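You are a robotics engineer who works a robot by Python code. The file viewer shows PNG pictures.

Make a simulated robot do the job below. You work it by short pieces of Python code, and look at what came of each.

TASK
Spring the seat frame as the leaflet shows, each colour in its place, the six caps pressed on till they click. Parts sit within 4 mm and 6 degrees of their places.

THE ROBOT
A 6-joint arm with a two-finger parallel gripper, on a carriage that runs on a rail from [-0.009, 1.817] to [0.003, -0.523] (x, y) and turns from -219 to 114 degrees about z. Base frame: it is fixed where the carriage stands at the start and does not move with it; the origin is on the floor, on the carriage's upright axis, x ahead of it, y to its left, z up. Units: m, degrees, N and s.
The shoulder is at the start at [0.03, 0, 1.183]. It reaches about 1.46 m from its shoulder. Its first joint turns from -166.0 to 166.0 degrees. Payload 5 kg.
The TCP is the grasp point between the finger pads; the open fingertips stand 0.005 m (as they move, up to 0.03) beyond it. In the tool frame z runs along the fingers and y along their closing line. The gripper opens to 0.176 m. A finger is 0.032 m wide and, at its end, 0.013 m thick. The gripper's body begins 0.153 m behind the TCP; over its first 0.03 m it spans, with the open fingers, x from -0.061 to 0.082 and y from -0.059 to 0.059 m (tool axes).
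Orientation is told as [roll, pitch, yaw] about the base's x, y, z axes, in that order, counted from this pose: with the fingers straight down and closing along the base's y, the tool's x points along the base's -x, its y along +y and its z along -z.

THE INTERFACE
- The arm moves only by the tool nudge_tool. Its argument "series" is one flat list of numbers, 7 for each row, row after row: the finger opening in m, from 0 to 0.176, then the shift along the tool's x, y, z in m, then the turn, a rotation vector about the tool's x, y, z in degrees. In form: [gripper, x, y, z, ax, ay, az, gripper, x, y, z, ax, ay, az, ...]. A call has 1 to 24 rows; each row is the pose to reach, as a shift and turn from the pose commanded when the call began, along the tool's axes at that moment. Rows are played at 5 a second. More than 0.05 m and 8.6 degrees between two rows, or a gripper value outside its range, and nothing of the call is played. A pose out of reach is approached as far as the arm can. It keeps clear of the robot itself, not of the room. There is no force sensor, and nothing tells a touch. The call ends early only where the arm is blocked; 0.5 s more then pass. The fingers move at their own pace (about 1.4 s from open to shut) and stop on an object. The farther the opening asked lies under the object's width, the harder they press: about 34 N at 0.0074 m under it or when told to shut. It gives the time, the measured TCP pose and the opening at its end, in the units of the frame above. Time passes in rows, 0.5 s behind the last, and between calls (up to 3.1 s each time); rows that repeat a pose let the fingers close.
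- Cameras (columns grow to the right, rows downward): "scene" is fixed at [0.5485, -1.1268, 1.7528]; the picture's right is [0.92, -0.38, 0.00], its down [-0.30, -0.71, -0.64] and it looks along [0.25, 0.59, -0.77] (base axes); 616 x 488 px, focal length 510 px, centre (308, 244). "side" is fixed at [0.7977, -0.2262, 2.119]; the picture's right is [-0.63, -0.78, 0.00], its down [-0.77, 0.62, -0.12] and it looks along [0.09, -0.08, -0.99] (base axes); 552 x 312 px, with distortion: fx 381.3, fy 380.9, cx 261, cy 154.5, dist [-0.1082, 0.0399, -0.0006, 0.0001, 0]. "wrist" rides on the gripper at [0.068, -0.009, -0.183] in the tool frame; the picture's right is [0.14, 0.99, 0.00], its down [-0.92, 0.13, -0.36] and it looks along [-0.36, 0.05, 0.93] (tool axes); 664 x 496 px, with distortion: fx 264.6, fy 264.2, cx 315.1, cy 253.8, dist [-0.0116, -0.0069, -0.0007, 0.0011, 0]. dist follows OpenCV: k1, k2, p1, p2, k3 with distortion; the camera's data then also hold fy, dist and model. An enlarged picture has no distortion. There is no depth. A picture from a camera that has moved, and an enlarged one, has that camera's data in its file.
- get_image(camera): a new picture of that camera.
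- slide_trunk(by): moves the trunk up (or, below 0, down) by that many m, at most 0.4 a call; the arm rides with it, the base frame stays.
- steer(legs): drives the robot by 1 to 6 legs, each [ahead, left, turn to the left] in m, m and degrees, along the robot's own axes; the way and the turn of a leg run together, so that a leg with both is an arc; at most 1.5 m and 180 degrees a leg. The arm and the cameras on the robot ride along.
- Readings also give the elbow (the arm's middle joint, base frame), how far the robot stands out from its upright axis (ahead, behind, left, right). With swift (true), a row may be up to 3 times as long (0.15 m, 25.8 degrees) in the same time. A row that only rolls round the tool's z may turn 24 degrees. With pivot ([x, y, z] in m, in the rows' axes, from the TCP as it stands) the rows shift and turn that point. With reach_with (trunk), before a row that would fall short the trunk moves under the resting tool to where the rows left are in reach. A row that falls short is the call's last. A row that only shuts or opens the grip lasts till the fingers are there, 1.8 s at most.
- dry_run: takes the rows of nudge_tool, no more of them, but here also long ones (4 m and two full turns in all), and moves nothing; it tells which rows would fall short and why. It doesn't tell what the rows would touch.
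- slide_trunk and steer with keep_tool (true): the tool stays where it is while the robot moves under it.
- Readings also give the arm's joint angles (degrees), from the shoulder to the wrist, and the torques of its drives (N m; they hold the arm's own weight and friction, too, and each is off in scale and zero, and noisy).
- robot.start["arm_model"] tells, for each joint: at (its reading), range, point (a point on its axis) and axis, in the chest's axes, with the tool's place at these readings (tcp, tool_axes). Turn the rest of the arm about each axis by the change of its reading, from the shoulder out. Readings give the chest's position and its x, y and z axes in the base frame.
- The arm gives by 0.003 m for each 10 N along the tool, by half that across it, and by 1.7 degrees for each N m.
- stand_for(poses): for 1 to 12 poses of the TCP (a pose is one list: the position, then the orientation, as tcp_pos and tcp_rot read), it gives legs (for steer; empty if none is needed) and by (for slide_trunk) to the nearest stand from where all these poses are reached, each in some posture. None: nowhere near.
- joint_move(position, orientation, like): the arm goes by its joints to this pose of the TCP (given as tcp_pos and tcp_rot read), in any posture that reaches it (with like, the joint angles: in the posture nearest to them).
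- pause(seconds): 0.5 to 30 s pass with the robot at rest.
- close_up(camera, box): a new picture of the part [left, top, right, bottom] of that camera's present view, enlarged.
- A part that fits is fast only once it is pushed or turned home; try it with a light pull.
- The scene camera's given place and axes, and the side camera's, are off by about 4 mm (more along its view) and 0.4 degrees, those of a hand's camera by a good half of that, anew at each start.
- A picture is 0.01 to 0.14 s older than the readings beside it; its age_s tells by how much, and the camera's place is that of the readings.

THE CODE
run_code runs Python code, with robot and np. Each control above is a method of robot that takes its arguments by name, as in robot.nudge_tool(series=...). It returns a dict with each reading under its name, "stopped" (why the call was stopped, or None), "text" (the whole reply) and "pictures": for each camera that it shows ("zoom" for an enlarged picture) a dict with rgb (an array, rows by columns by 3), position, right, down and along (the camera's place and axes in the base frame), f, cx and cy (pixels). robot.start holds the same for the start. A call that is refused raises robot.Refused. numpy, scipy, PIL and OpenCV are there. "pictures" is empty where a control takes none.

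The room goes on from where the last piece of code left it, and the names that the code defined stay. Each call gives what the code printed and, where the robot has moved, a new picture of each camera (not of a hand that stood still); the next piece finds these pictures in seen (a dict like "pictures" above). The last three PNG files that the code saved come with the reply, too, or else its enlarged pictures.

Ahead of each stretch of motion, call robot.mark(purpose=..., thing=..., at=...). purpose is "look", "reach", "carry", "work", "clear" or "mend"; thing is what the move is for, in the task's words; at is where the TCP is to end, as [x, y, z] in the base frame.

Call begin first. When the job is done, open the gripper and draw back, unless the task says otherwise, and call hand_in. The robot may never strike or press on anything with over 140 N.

Request:
begin()

```text
The code runs in /workdir/runs/start0.
time_s: 0.0
tcp_pos: [0.5432, -0.4886, 1.138]
tcp_rot: [0.0, 0.0, 0.0]
finger_gap: 0.1759
joint angles: [43.6, 26.0, 0.0, 105.2, 0.0, 48.9, -43.6]
joint torques: [7.28, -50.23, 3.48, -17.06, -0.29, 0.15, 0.28]
elbow: [0.2644, -0.2261, 1.7488]
trunk travel left (down, up): [-0.15, 0.2]
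robot x, y, heading: [-0.0001, -0.0028, -0.0]
stands out: [1.15, 0.247, 1.901, 0.8]
chest position: [0.0001, -0.0005, 1.1837]
chest axes: [[1.0, 0.0, 0.0], [0.0, 1.0, 0.0], [0.0, 0.0, 1.0]]
at 0 s; pictures: scene, wrist, side
```

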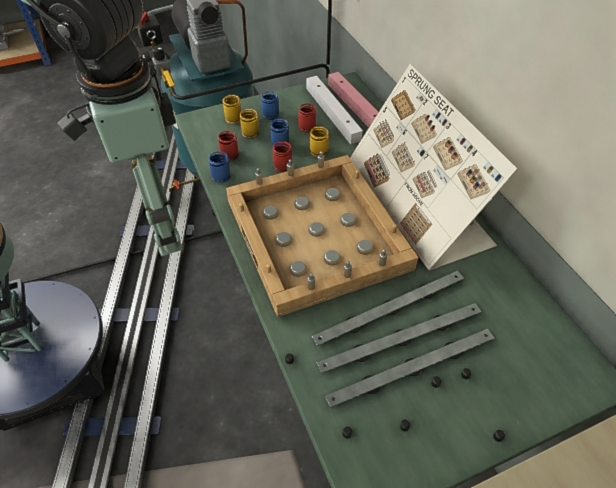

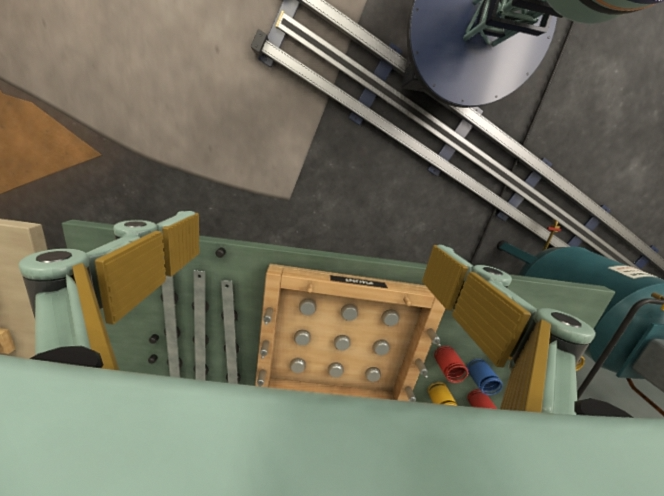

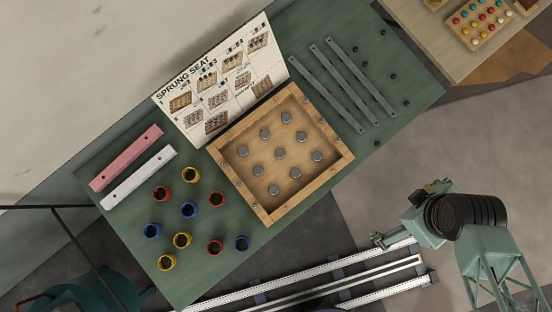

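```python
from PIL import Image
import cv2, json
print(robot.start.keys())
print(robot.start['arm_model'])
for k,v in robot.start['pictures'].items():
    print(k,{a:b for a,b in v.items() if a!='rgb'})
def zoom(cam,box,name=None,scale=1):
    r=robot.close_up(camera=cam,box=box)
    p=r['pictures']['zoom']
    if name:
        im=Image.fromarray(p['rgb'])
        if scale!=1: im=im.resize((int(im.width*scale),int(im.height*scale)),Image.LANCZOS)
        im.save(name)
    return p
p=zoom('scene',[345,55,525,275],'a.png')
print(p['rgb'].shape,{a:b for a,b in p.items() if a!='rgb'})
p=zoom('side',[145,5,295,155],'b.png')
print(p['rgb'].shape)
```

```text
dict_keys(['stopped', 'text', 'time_s', 'tcp_pos', 'tcp_rot', 'finger_gap', 'joint angles', 'joint torques', 'elbow', 'trunk travel left (down, up)', 'robot x, y, heading', 'stands out', 'chest position', 'chest axes', 'pictures', 'arm_model'])
{'at': [43.56, 25.96, 0.0, 105.18, 0.0, 48.86, -43.56], 'range': [[-164.0, 164.0], [-84.0, 118.0], [0.0, 0.0], [2.0, 147.0], [-164.0, 164.0], [-115.0, 115.0], [-172.0, 172.0]], 'point': [[0.03, 0.0, -0.178], [0.03, 0.0, 0.0], [0.0918, -0.0588, 0.1752], [0.2654, -0.2238, 0.5644], [0.369, -0.3223, 0.4992], [0.5436, -0.4883, 0.2888], [0.5436, -0.4883, 0.2188]], 'axis': [[0.0, 0.0, -1.0], [0.6891, 0.7247, 0.0], [0.0, 0.0, 0.0], [0.6891, 0.7247, 0.0], [0.5458, -0.519, -0.6578], [0.6891, 0.7247, 0.0], [0.0, 0.0, -1.0]], 'slides': [False, False, False, False, False, False, False], 'tcp': [0.5436, -0.4883, -0.0442], 'tool_axes': [[-1.0, 0.0, 0.0], [0.0, 1.0, 0.0], [0.0, 0.0, -1.0]]}
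scene {'position': array([ 0.5485, -1.1268,  1.7528]), 'right': array([ 0.9232, -0.3843,  0.    ]), 'down': array([-0.2958, -0.7105, -0.6385]), 'along': array([ 0.2454,  0.5895, -0.7696]), 'f': 509.7, 'cx': 308.0, 'cy': 244.0, 'age_s': 0.095}
wrist {'position': array([ 0.4761, -0.4974,  1.3209]), 'right': array([-1.375e-01,  9.905e-01,  7.000e-04]), 'down': array([0.9238, 0.1279, 0.361 ]), 'along': array([ 0.3574,  0.0503, -0.9326]), 'f': 264.6, 'cx': 315.1, 'cy': 253.8, 'fy': 264.2, 'dist': array([-0.0116, -0.0069, -0.0007,  0.0011,  0.    ]), 'model': 'radial', 'age_s': 0.099}
side {'position': array([ 0.7977, -0.2262,  2.119 ]), 'right': array([-0.6271, -0.7789,  0.    ]), 'down': array([-0.7733,  0.6226, -0.1199]), 'along': array([ 0.0934, -0.0752, -0.9928]), 'f': 381.3, 'cx': 261.0, 'cy': 154.5, 'fy': 380.9, 'dist': array([-1.082e-01,  3.990e-02, -6.000e-04,  1.000e-04,  0.000e+00]), 'model': 'radial', 'age_s': 0.093}
(488, 616, 3) {'position': array([ 0.5485, -1.1268,  1.7528]), 'right': array([ 0.9232, -0.3843,  0.    ]), 'down': array([-0.2958, -0.7105, -0.6385]), 'along': array([ 0.2454,  0.5895, -0.7696]), 'f': 1130.6, 'cx': 26.3, 'cy': 419.2, 'age_s': 0.095}
(315, 552, 3)
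at 0 s; pictures: a.png, b.png
```

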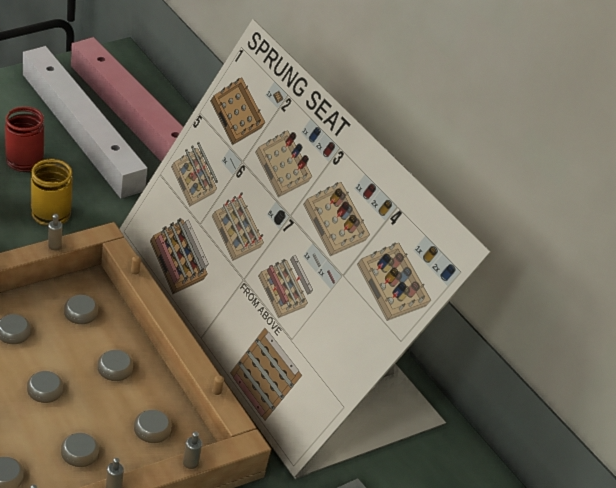

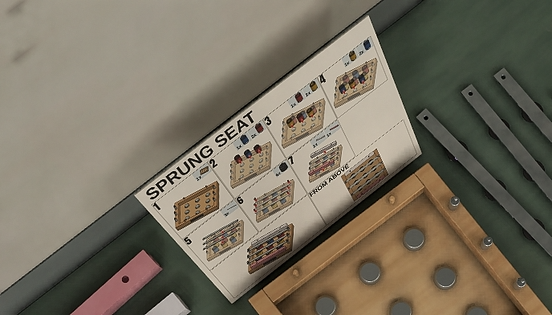

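```python
def cam_proj(c,P):
    P=np.atleast_2d(P)-c['position']
    x=P@c['right'];y=P@c['down'];z=P@c['along']
    x=x/z;y=y/z
    if 'dist' in c:
        k1,k2,p1,p2,k3=c['dist']; r2=x*x+y*y
        f=1+k1*r2+k2*r2*r2+k3*r2**3
        x,y=x*f+2*p1*x*y+p2*(r2+2*x*x), y*f+p1*(r2+2*y*y)+2*p2*x*y
    return np.stack([c['cx']+c['f']*x,c['cy']+c.get('fy',c['f'])*y],1)
def cam_ray(c,uv):
    uv=np.atleast_2d(np.array(uv,float))
    if 'dist' in c:
        K=np.array([[c['f'],0,c['cx']],[0,c.get('fy',c['f']),c['cy']],[0,0,1]])
        n=cv2.undistortPoints(uv.reshape(-1,1,2),K,np.array(c['dist'])).reshape(-1,2)
    else:
        n=(uv-[c['cx'],c['cy']])/c['f']
    d=n[:,:1]*c['right']+n[:,1:]*c['down']+c['along']
    return d/np.linalg.norm(d,axis=1,keepdims=True)
def on_z(c,uv,z):
    d=cam_ray(c,uv); t=(z-c['position'][2])/d[:,2]
    return c['position']+d*t[:,None]
def tri(obs):
    A=np.zeros((3,3));b=np.zeros(3)
    for c,uv in obs:
        d=cam_ray(c,uv)[0]; M=np.eye(3)-np.outer(d,d); A+=M;b+=M@c['position']
    P=np.linalg.solve(A,b)
    return P,[np.round(cam_proj(c,P)[0]-uv,1) for c,uv in obs]
S=robot.start['pictures']['scene']; D=robot.start['pictures']['side']; W0=robot.start['pictures']['wrist']
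def tiles(cam,box,mag=6):
    W,H={'scene':(616,488),'side':(552,312),'wrist':(664,496)}[cam]
    w=W/mag;h=H/mag
    out=[]
    nx=int(np.ceil((box[2]-box[0])/(w*0.85)));ny=int(np.ceil((box[3]-box[1])/(h*0.85)))
    for i in range(nx):
        for j in range(ny):
            l=min(box[0]+i*w*0.85,W-w);t=min(box[1]+j*h*0.85,H-h)
            out.append(robot.close_up(camera=cam,box=[l,t,l+w,t+h])['pictures']['zoom'])
    return out
def mosaic(ts,O,U,V,w,h):
    # O origin, U,V per pixel vectors
    jj,ii=np.meshgrid(np.arange(w),np.arange(h))
    P=O+jj.reshape(-1,1)*U+ii.reshape(-1,1)*V
    acc=np.zeros((h,w,3));ws=np.zeros((h,w))
    for t in ts:
        uv=cam_proj(t,P).astype(np.float32).reshape(h,w,2)
        H_,W_=t['rgb'].shape[:2]
        m=np.minimum(np.minimum(uv[...,0],W_-1-uv[...,0]),np.minimum(uv[...,1],H_-1-uv[...,1])).clip(0,30)
        acc+=cv2.remap(np.ascontiguousarray(t['rgb']),uv[...,0]-0.5,uv[...,1]-0.5,cv2.INTER_CUBIC)*m[...,None];ws+=m
    return (acc/np.maximum(ws,1e-6)[...,None]).clip(0,255).astype(np.uint8)
pa=zoom('scene',[345,55,525,275]);pb=zoom('side',[145,5,295,155])
TL,e=tri([(pa,(253,19)),(pb,(135,195))]);print(TL,e)
TR,e=tri([(pa,(490,251)),(pb,(369,15))]);print(TR,e)
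BR,e=tri([(pa,(296,477)),(pb,(422,156))]);print(BR,e)
ts=tiles('scene',[345,55,525,275]); td=tiles('side',[145,5,295,155])
U=(TR-TL);V=BR-TR
print(np.linalg.norm(U),np.linalg.norm(V))
w=1600;h=int(w*np.linalg.norm(V)/np.linalg.norm(U))
LS=mosaic(ts,TL,U/w,V/h,w,h);LD=mosaic(td,TL,U/w,V/h,w,h)
Image.fromarray(LS).save('a.png');Image.fromarray(LD).save('b.png')
```

```text
[ 1.22250967 -0.16437638  1.06796249] [array([-0.2,  0. ]), array([-0. , -0.2])]
[ 1.22437687 -0.58194479  1.06911684] [array([-1.1,  0.3]), array([-0.1, -0.7])]
[ 1.07498487 -0.58150709  0.80658519] [array([-4.5,  0.7]), array([-0.7, -2.6])]
0.4175741845021628 0.30206130594145275
at 0 s; pictures: a.png, b.png
```

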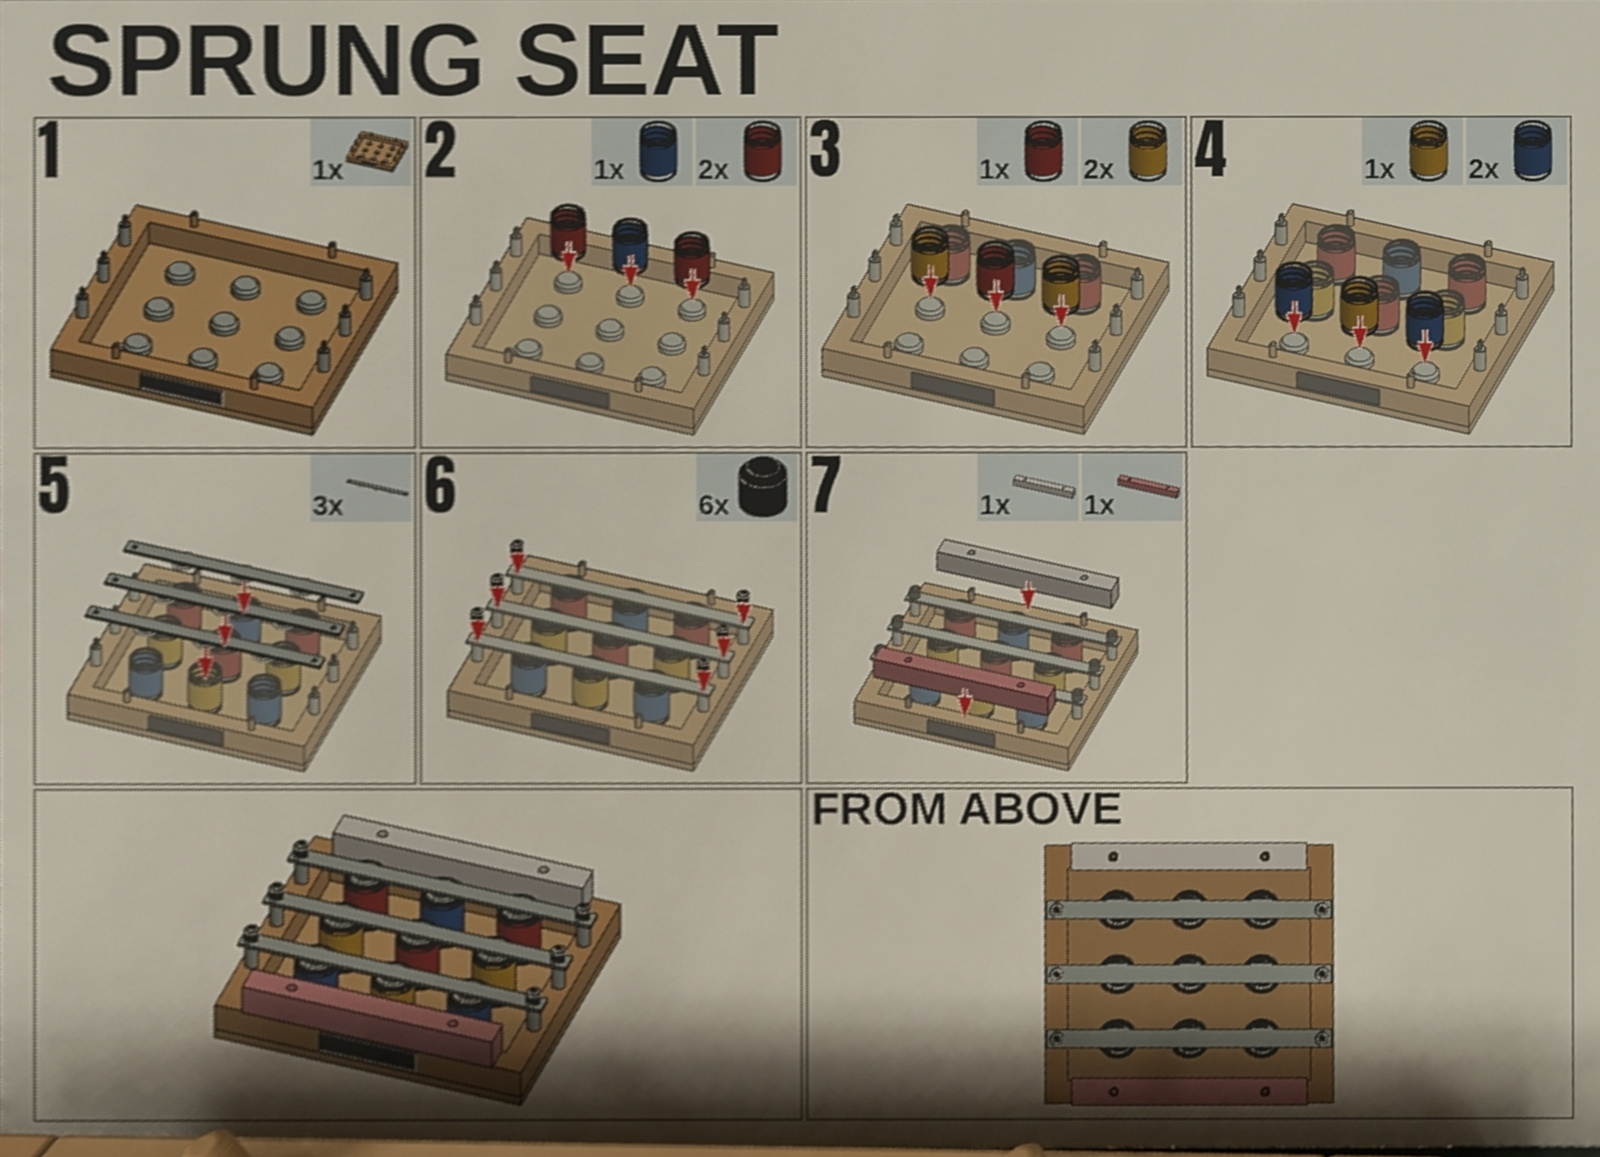

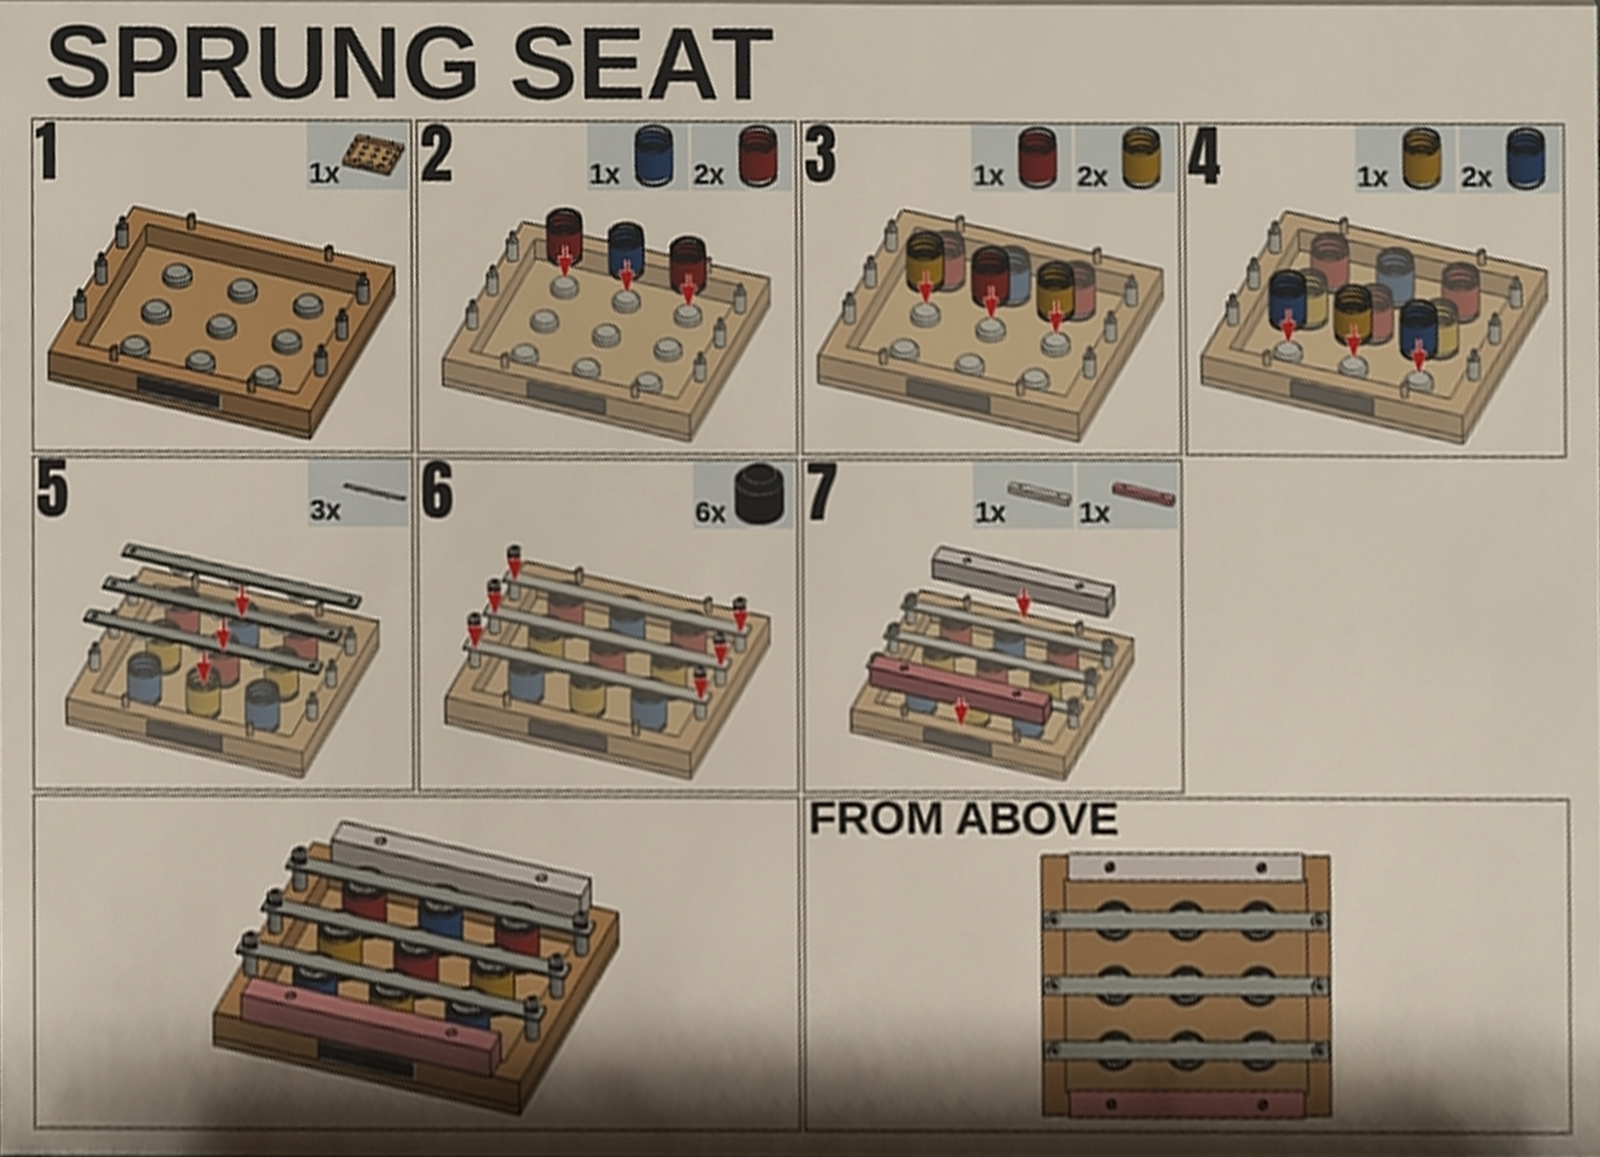

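```python
def big(cam,box,mag=6):
    """virtual pinhole picture at mag, stitched"""
    ts=tiles(cam,box,mag)
    t0=ts[0]
    f=t0['f']
    # bounds in normalized coords
    lo=np.array([min(-t['cx']/t['f'] for t in ts),min(-t['cy']/t['f'] for t in ts)])
    hi=np.array([max((t['rgb'].shape[1]-t['cx'])/t['f'] for t in ts),max((t['rgb'].shape[0]-t['cy'])/t['f'] for t in ts)])
    w,h=((hi-lo)*f).astype(int)
    c={k:t0[k] for k in ['position','right','down','along']}
    c.update(f=f,cx=-lo[0]*f,cy=-lo[1]*f)
    acc=np.zeros((h,w,3),np.float32);ws=np.zeros((h,w),np.float32)
    for t in ts:
        s=f/t['f']
        M=np.array([[s,0,c['cx']-s*t['cx']+0.5*(s-1)],[0,s,c['cy']-s*t['cy']+0.5*(s-1)]])
        H_,W_=t['rgb'].shape[:2]
        yy,xx=np.mgrid[:H_,:W_]
        m=np.minimum(np.minimum(xx,W_-1-xx),np.minimum(yy,H_-1-yy)).clip(0,30).astype(np.float32)
        mm=cv2.warpAffine(m,M,(w,h));acc+=cv2.warpAffine(np.ascontiguousarray(t['rgb']).astype(np.float32),M,(w,h),flags=cv2.INTER_CUBIC)*mm[...,None];ws+=mm
    c['rgb']=(acc/np.maximum(ws,1e-6)[...,None]).clip(0,255).astype(np.uint8)
    return c
def crop(c,box,scale=1,name=None):
    l,t,r,b=[int(v) for v in box]
    o={k:v for k,v in c.items() if k!='rgb'}
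    im=Image.fromarray(c['rgb']).crop((l,t,r,b))
    if scale!=1: im=im.resize((int(im.width*scale),int(im.height*scale)),Image.BICUBIC)
    o['f']=c['f']*scale;o['cx']=(c['cx']-l)*scale;o['cy']=(c['cy']-t)*scale
    if 'fy' in c:o['fy']=c['fy']*scale
    o['rgb']=np.array(im)
    if name: im.save(name)
    return o
S6=big('scene',[170,60,540,460]);D6=big('side',[70,10,440,300])
print(S6['rgb'].shape,D6['rgb'].shape,S6['f'],D6['f'],S6['cx'],S6['cy'])
def around(c,P,half,scale=1,name=None):
    u,v=cam_proj(c,P)[0]
    hx,hy=(half,half) if np.isscalar(half) else half
    return crop(c,[u-hx,v-hy,u+hx,v+hy],scale,name)
sF=crop(S6,[280,480,1560,1600],1,'a.png')
u=around(D6,[0.9,-0.37,0.82],(600,500),1,'b.png');dF=u
```

```text
(2561, 2675, 3) (1763, 2367, 3) 3057.1 2122.4 827.9062213640528 1103.8
at 0 s; pictures: a.png, b.png
```

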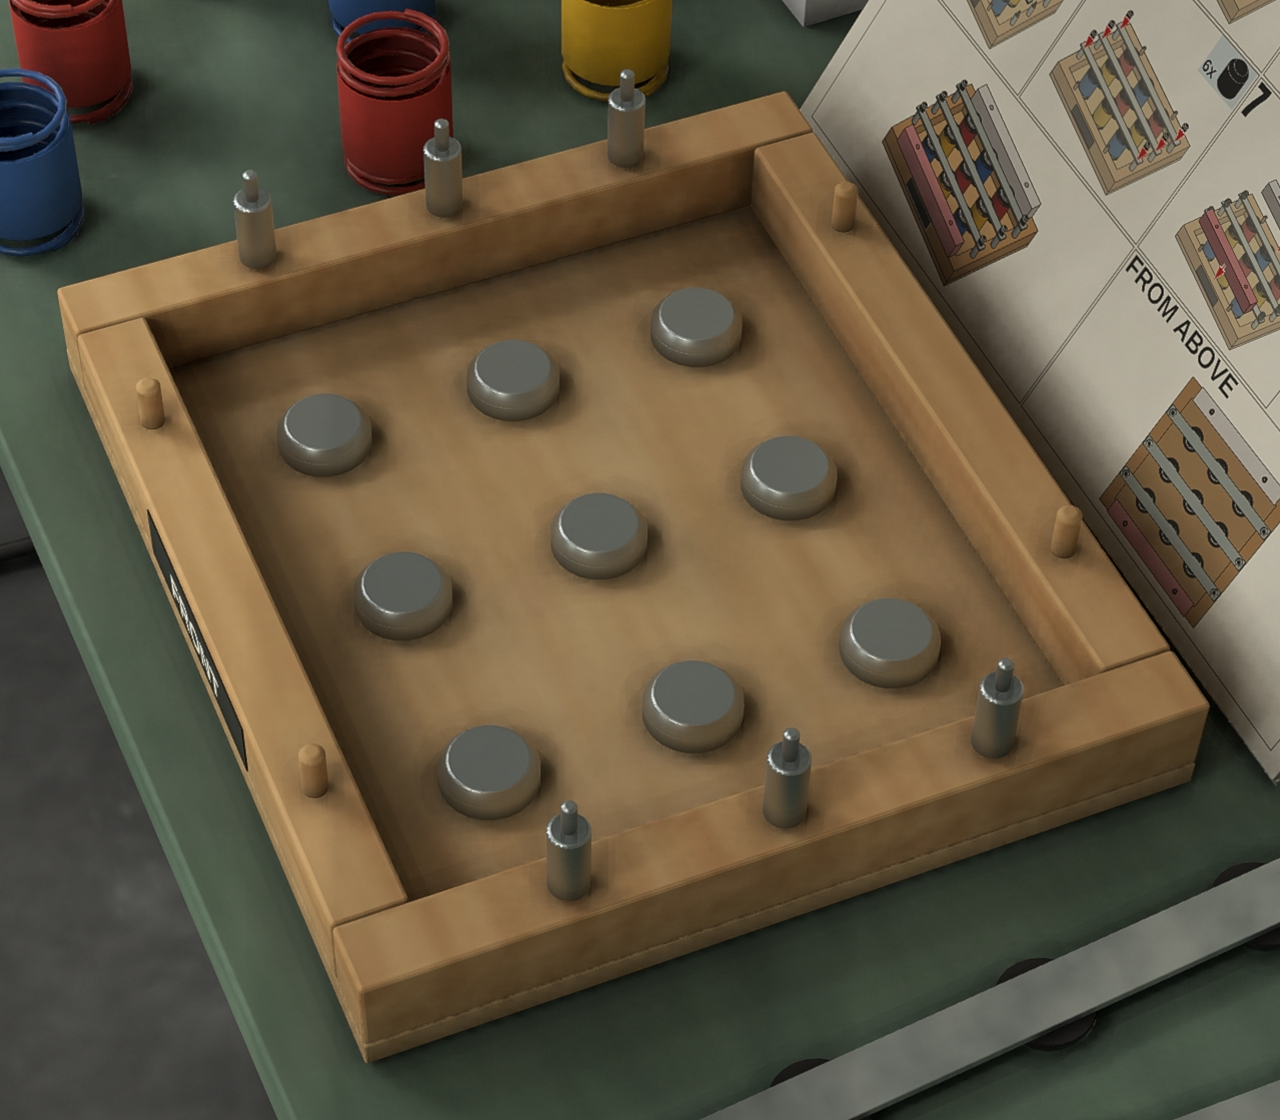

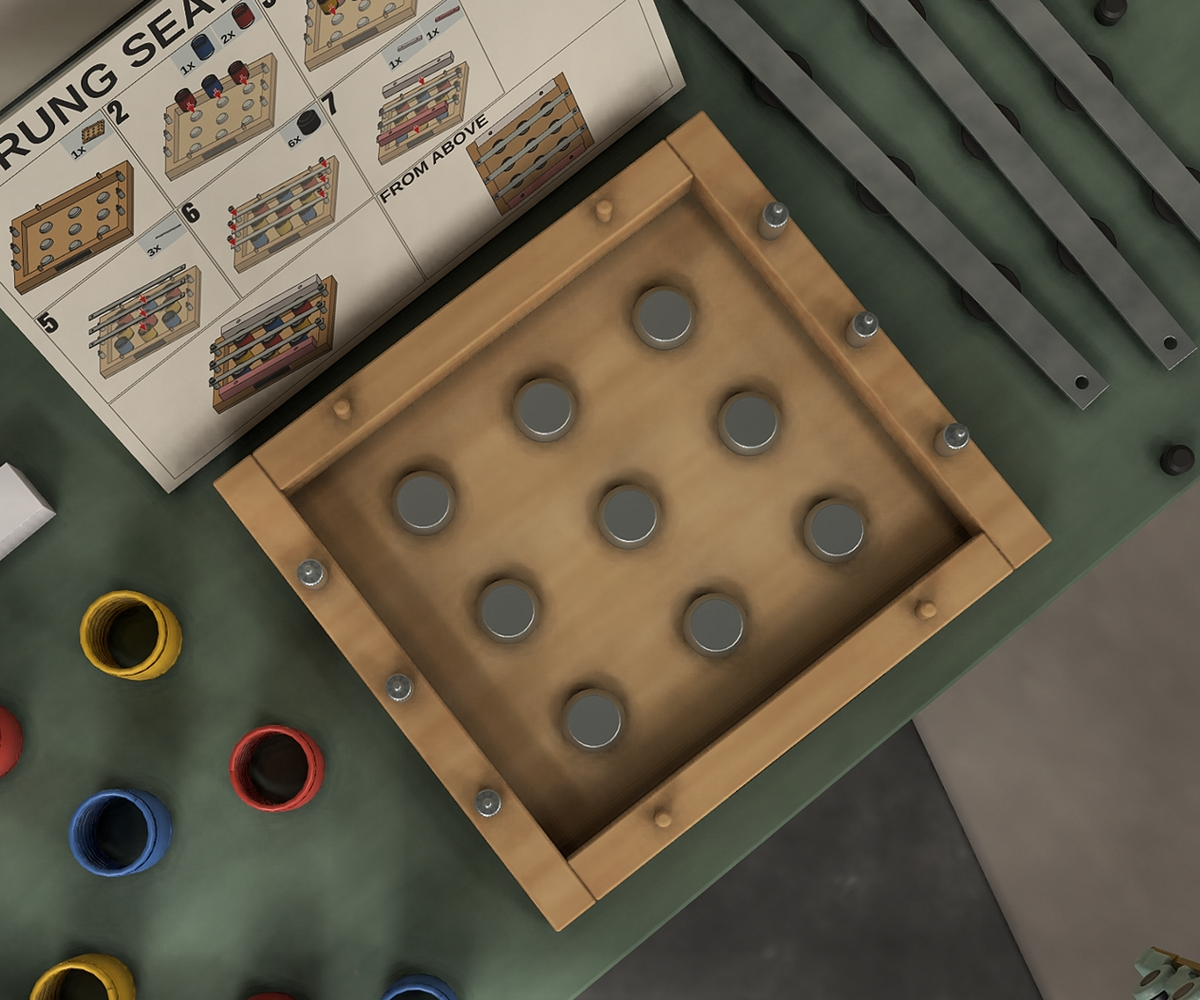

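```python
sA=crop(S6,[150,20,1350,820],1.25,'a.png')
sB=crop(S6,[600,1200,2100,2400],1,'b.png')
W6=big('wrist',[100,190,560,420],4)
print(W6['rgb'].shape)
Image.fromarray(W6['rgb']).save('c.png')
```

```text
(1344, 2418, 3)
at 0 s; pictures: a.png, b.png
```

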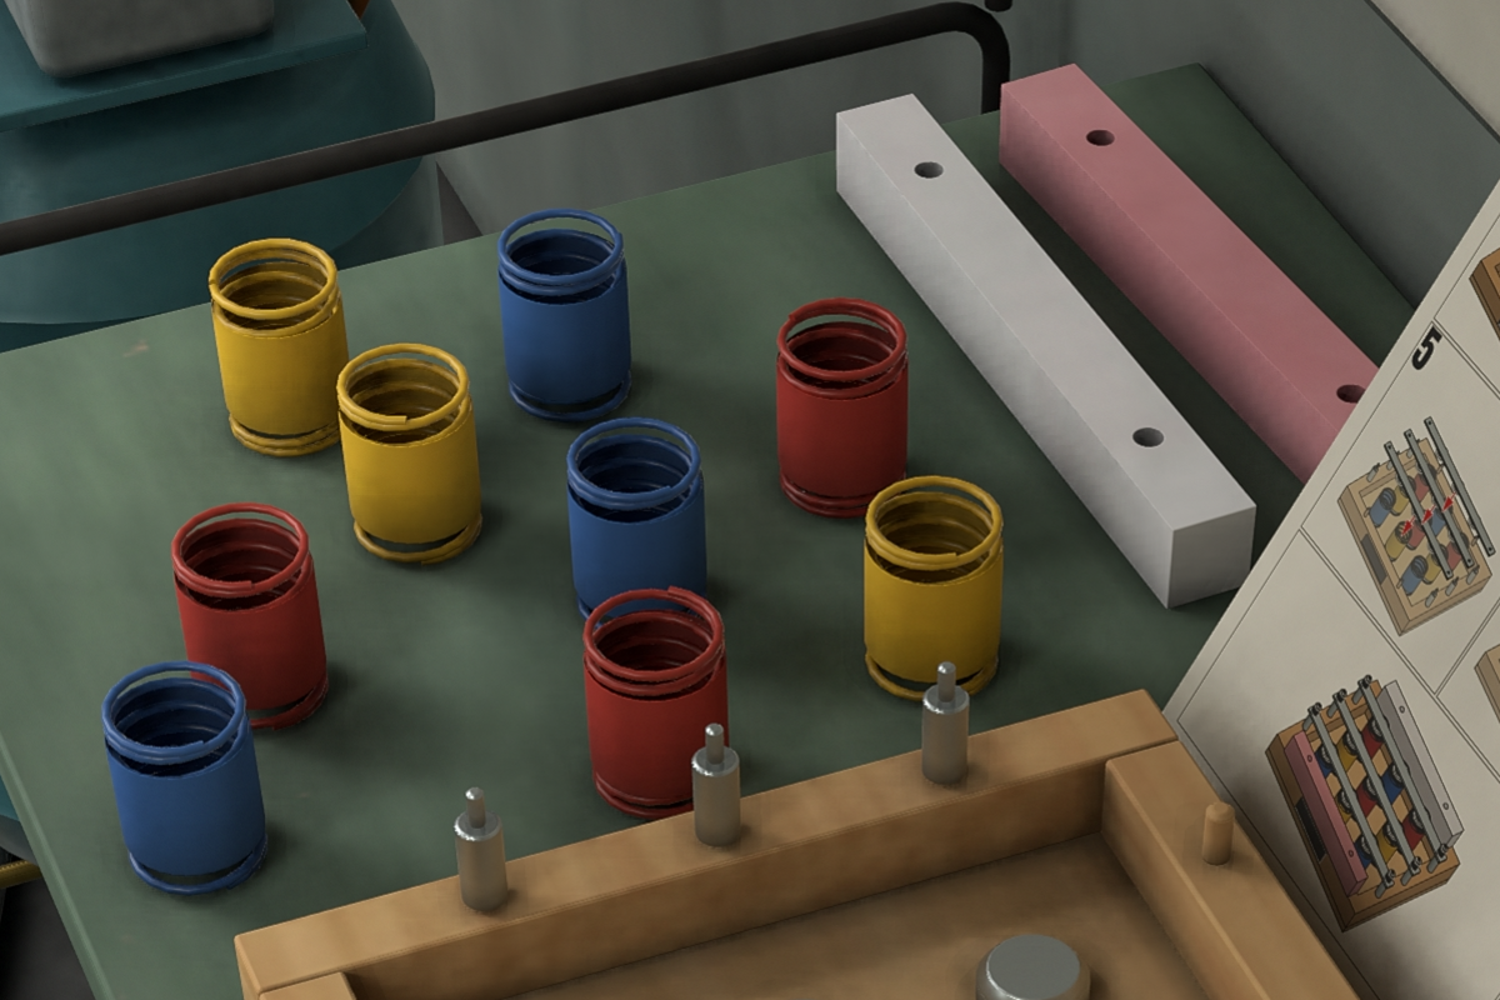

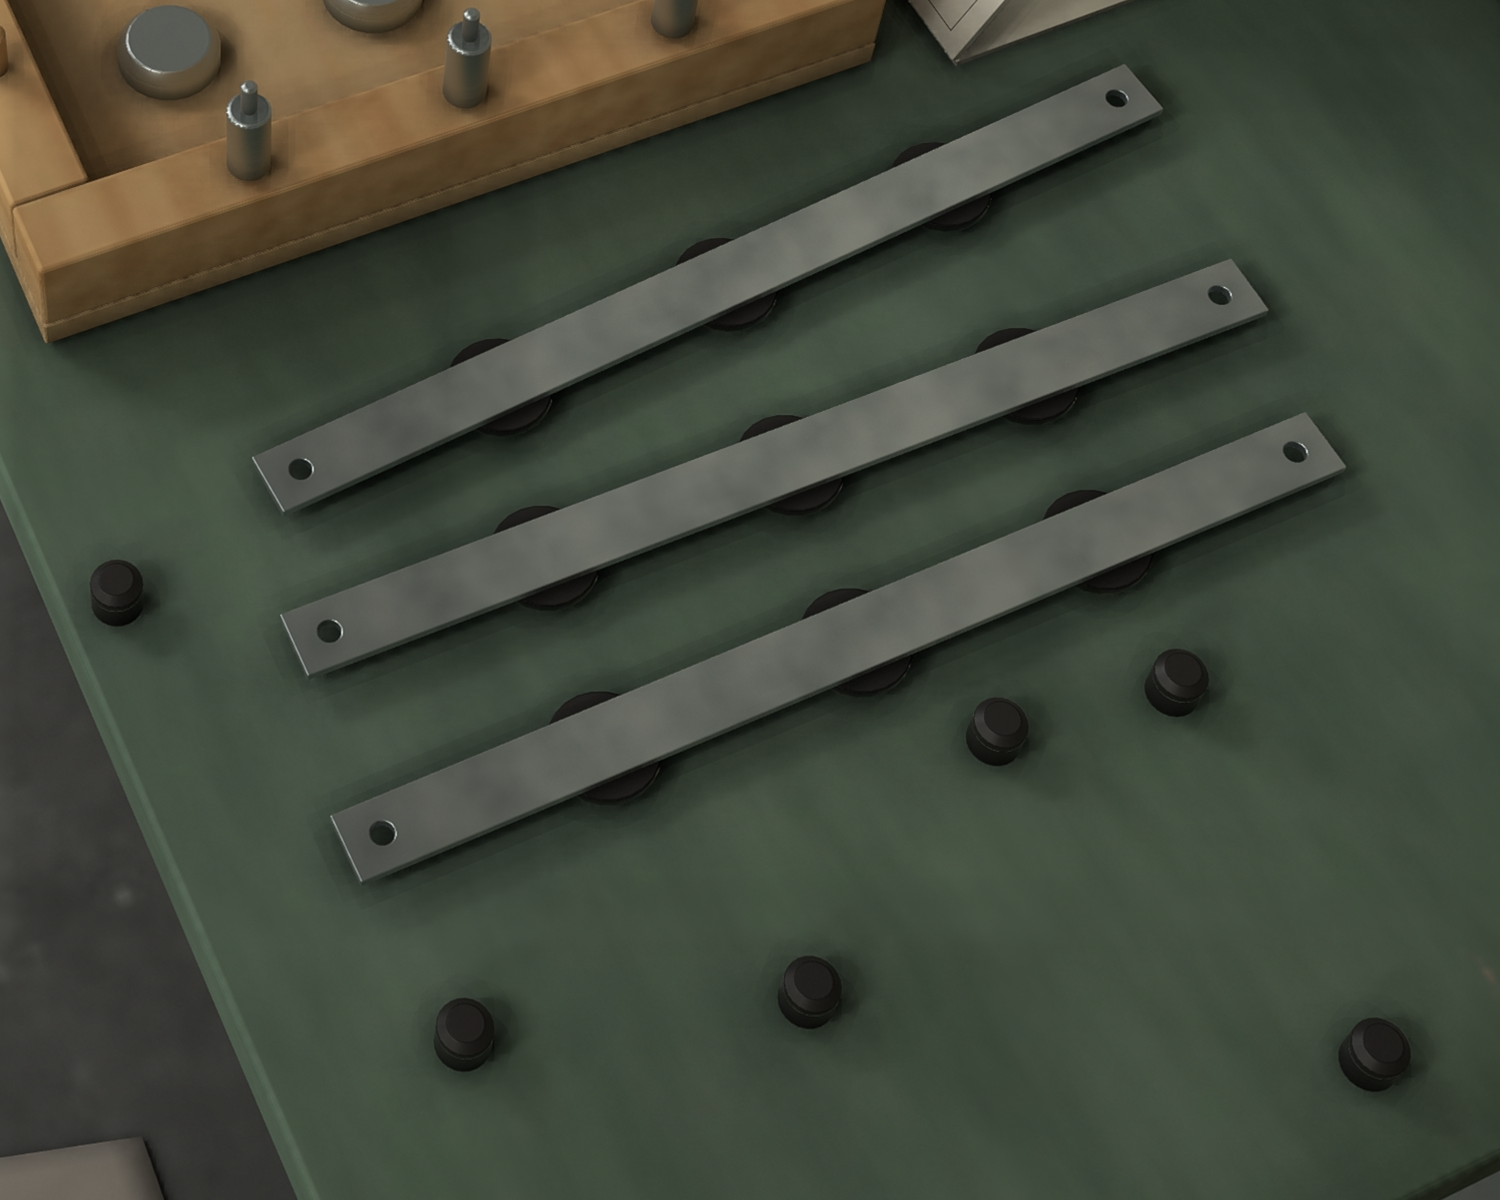

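```python
dA=crop(D6,[0,600,1150,1650],1.2,'a.png')
dB=crop(D6,[1150,100,2100,850],1.5,'b.png')
```

```text
at 0 s; pictures: a.png, b.png
```

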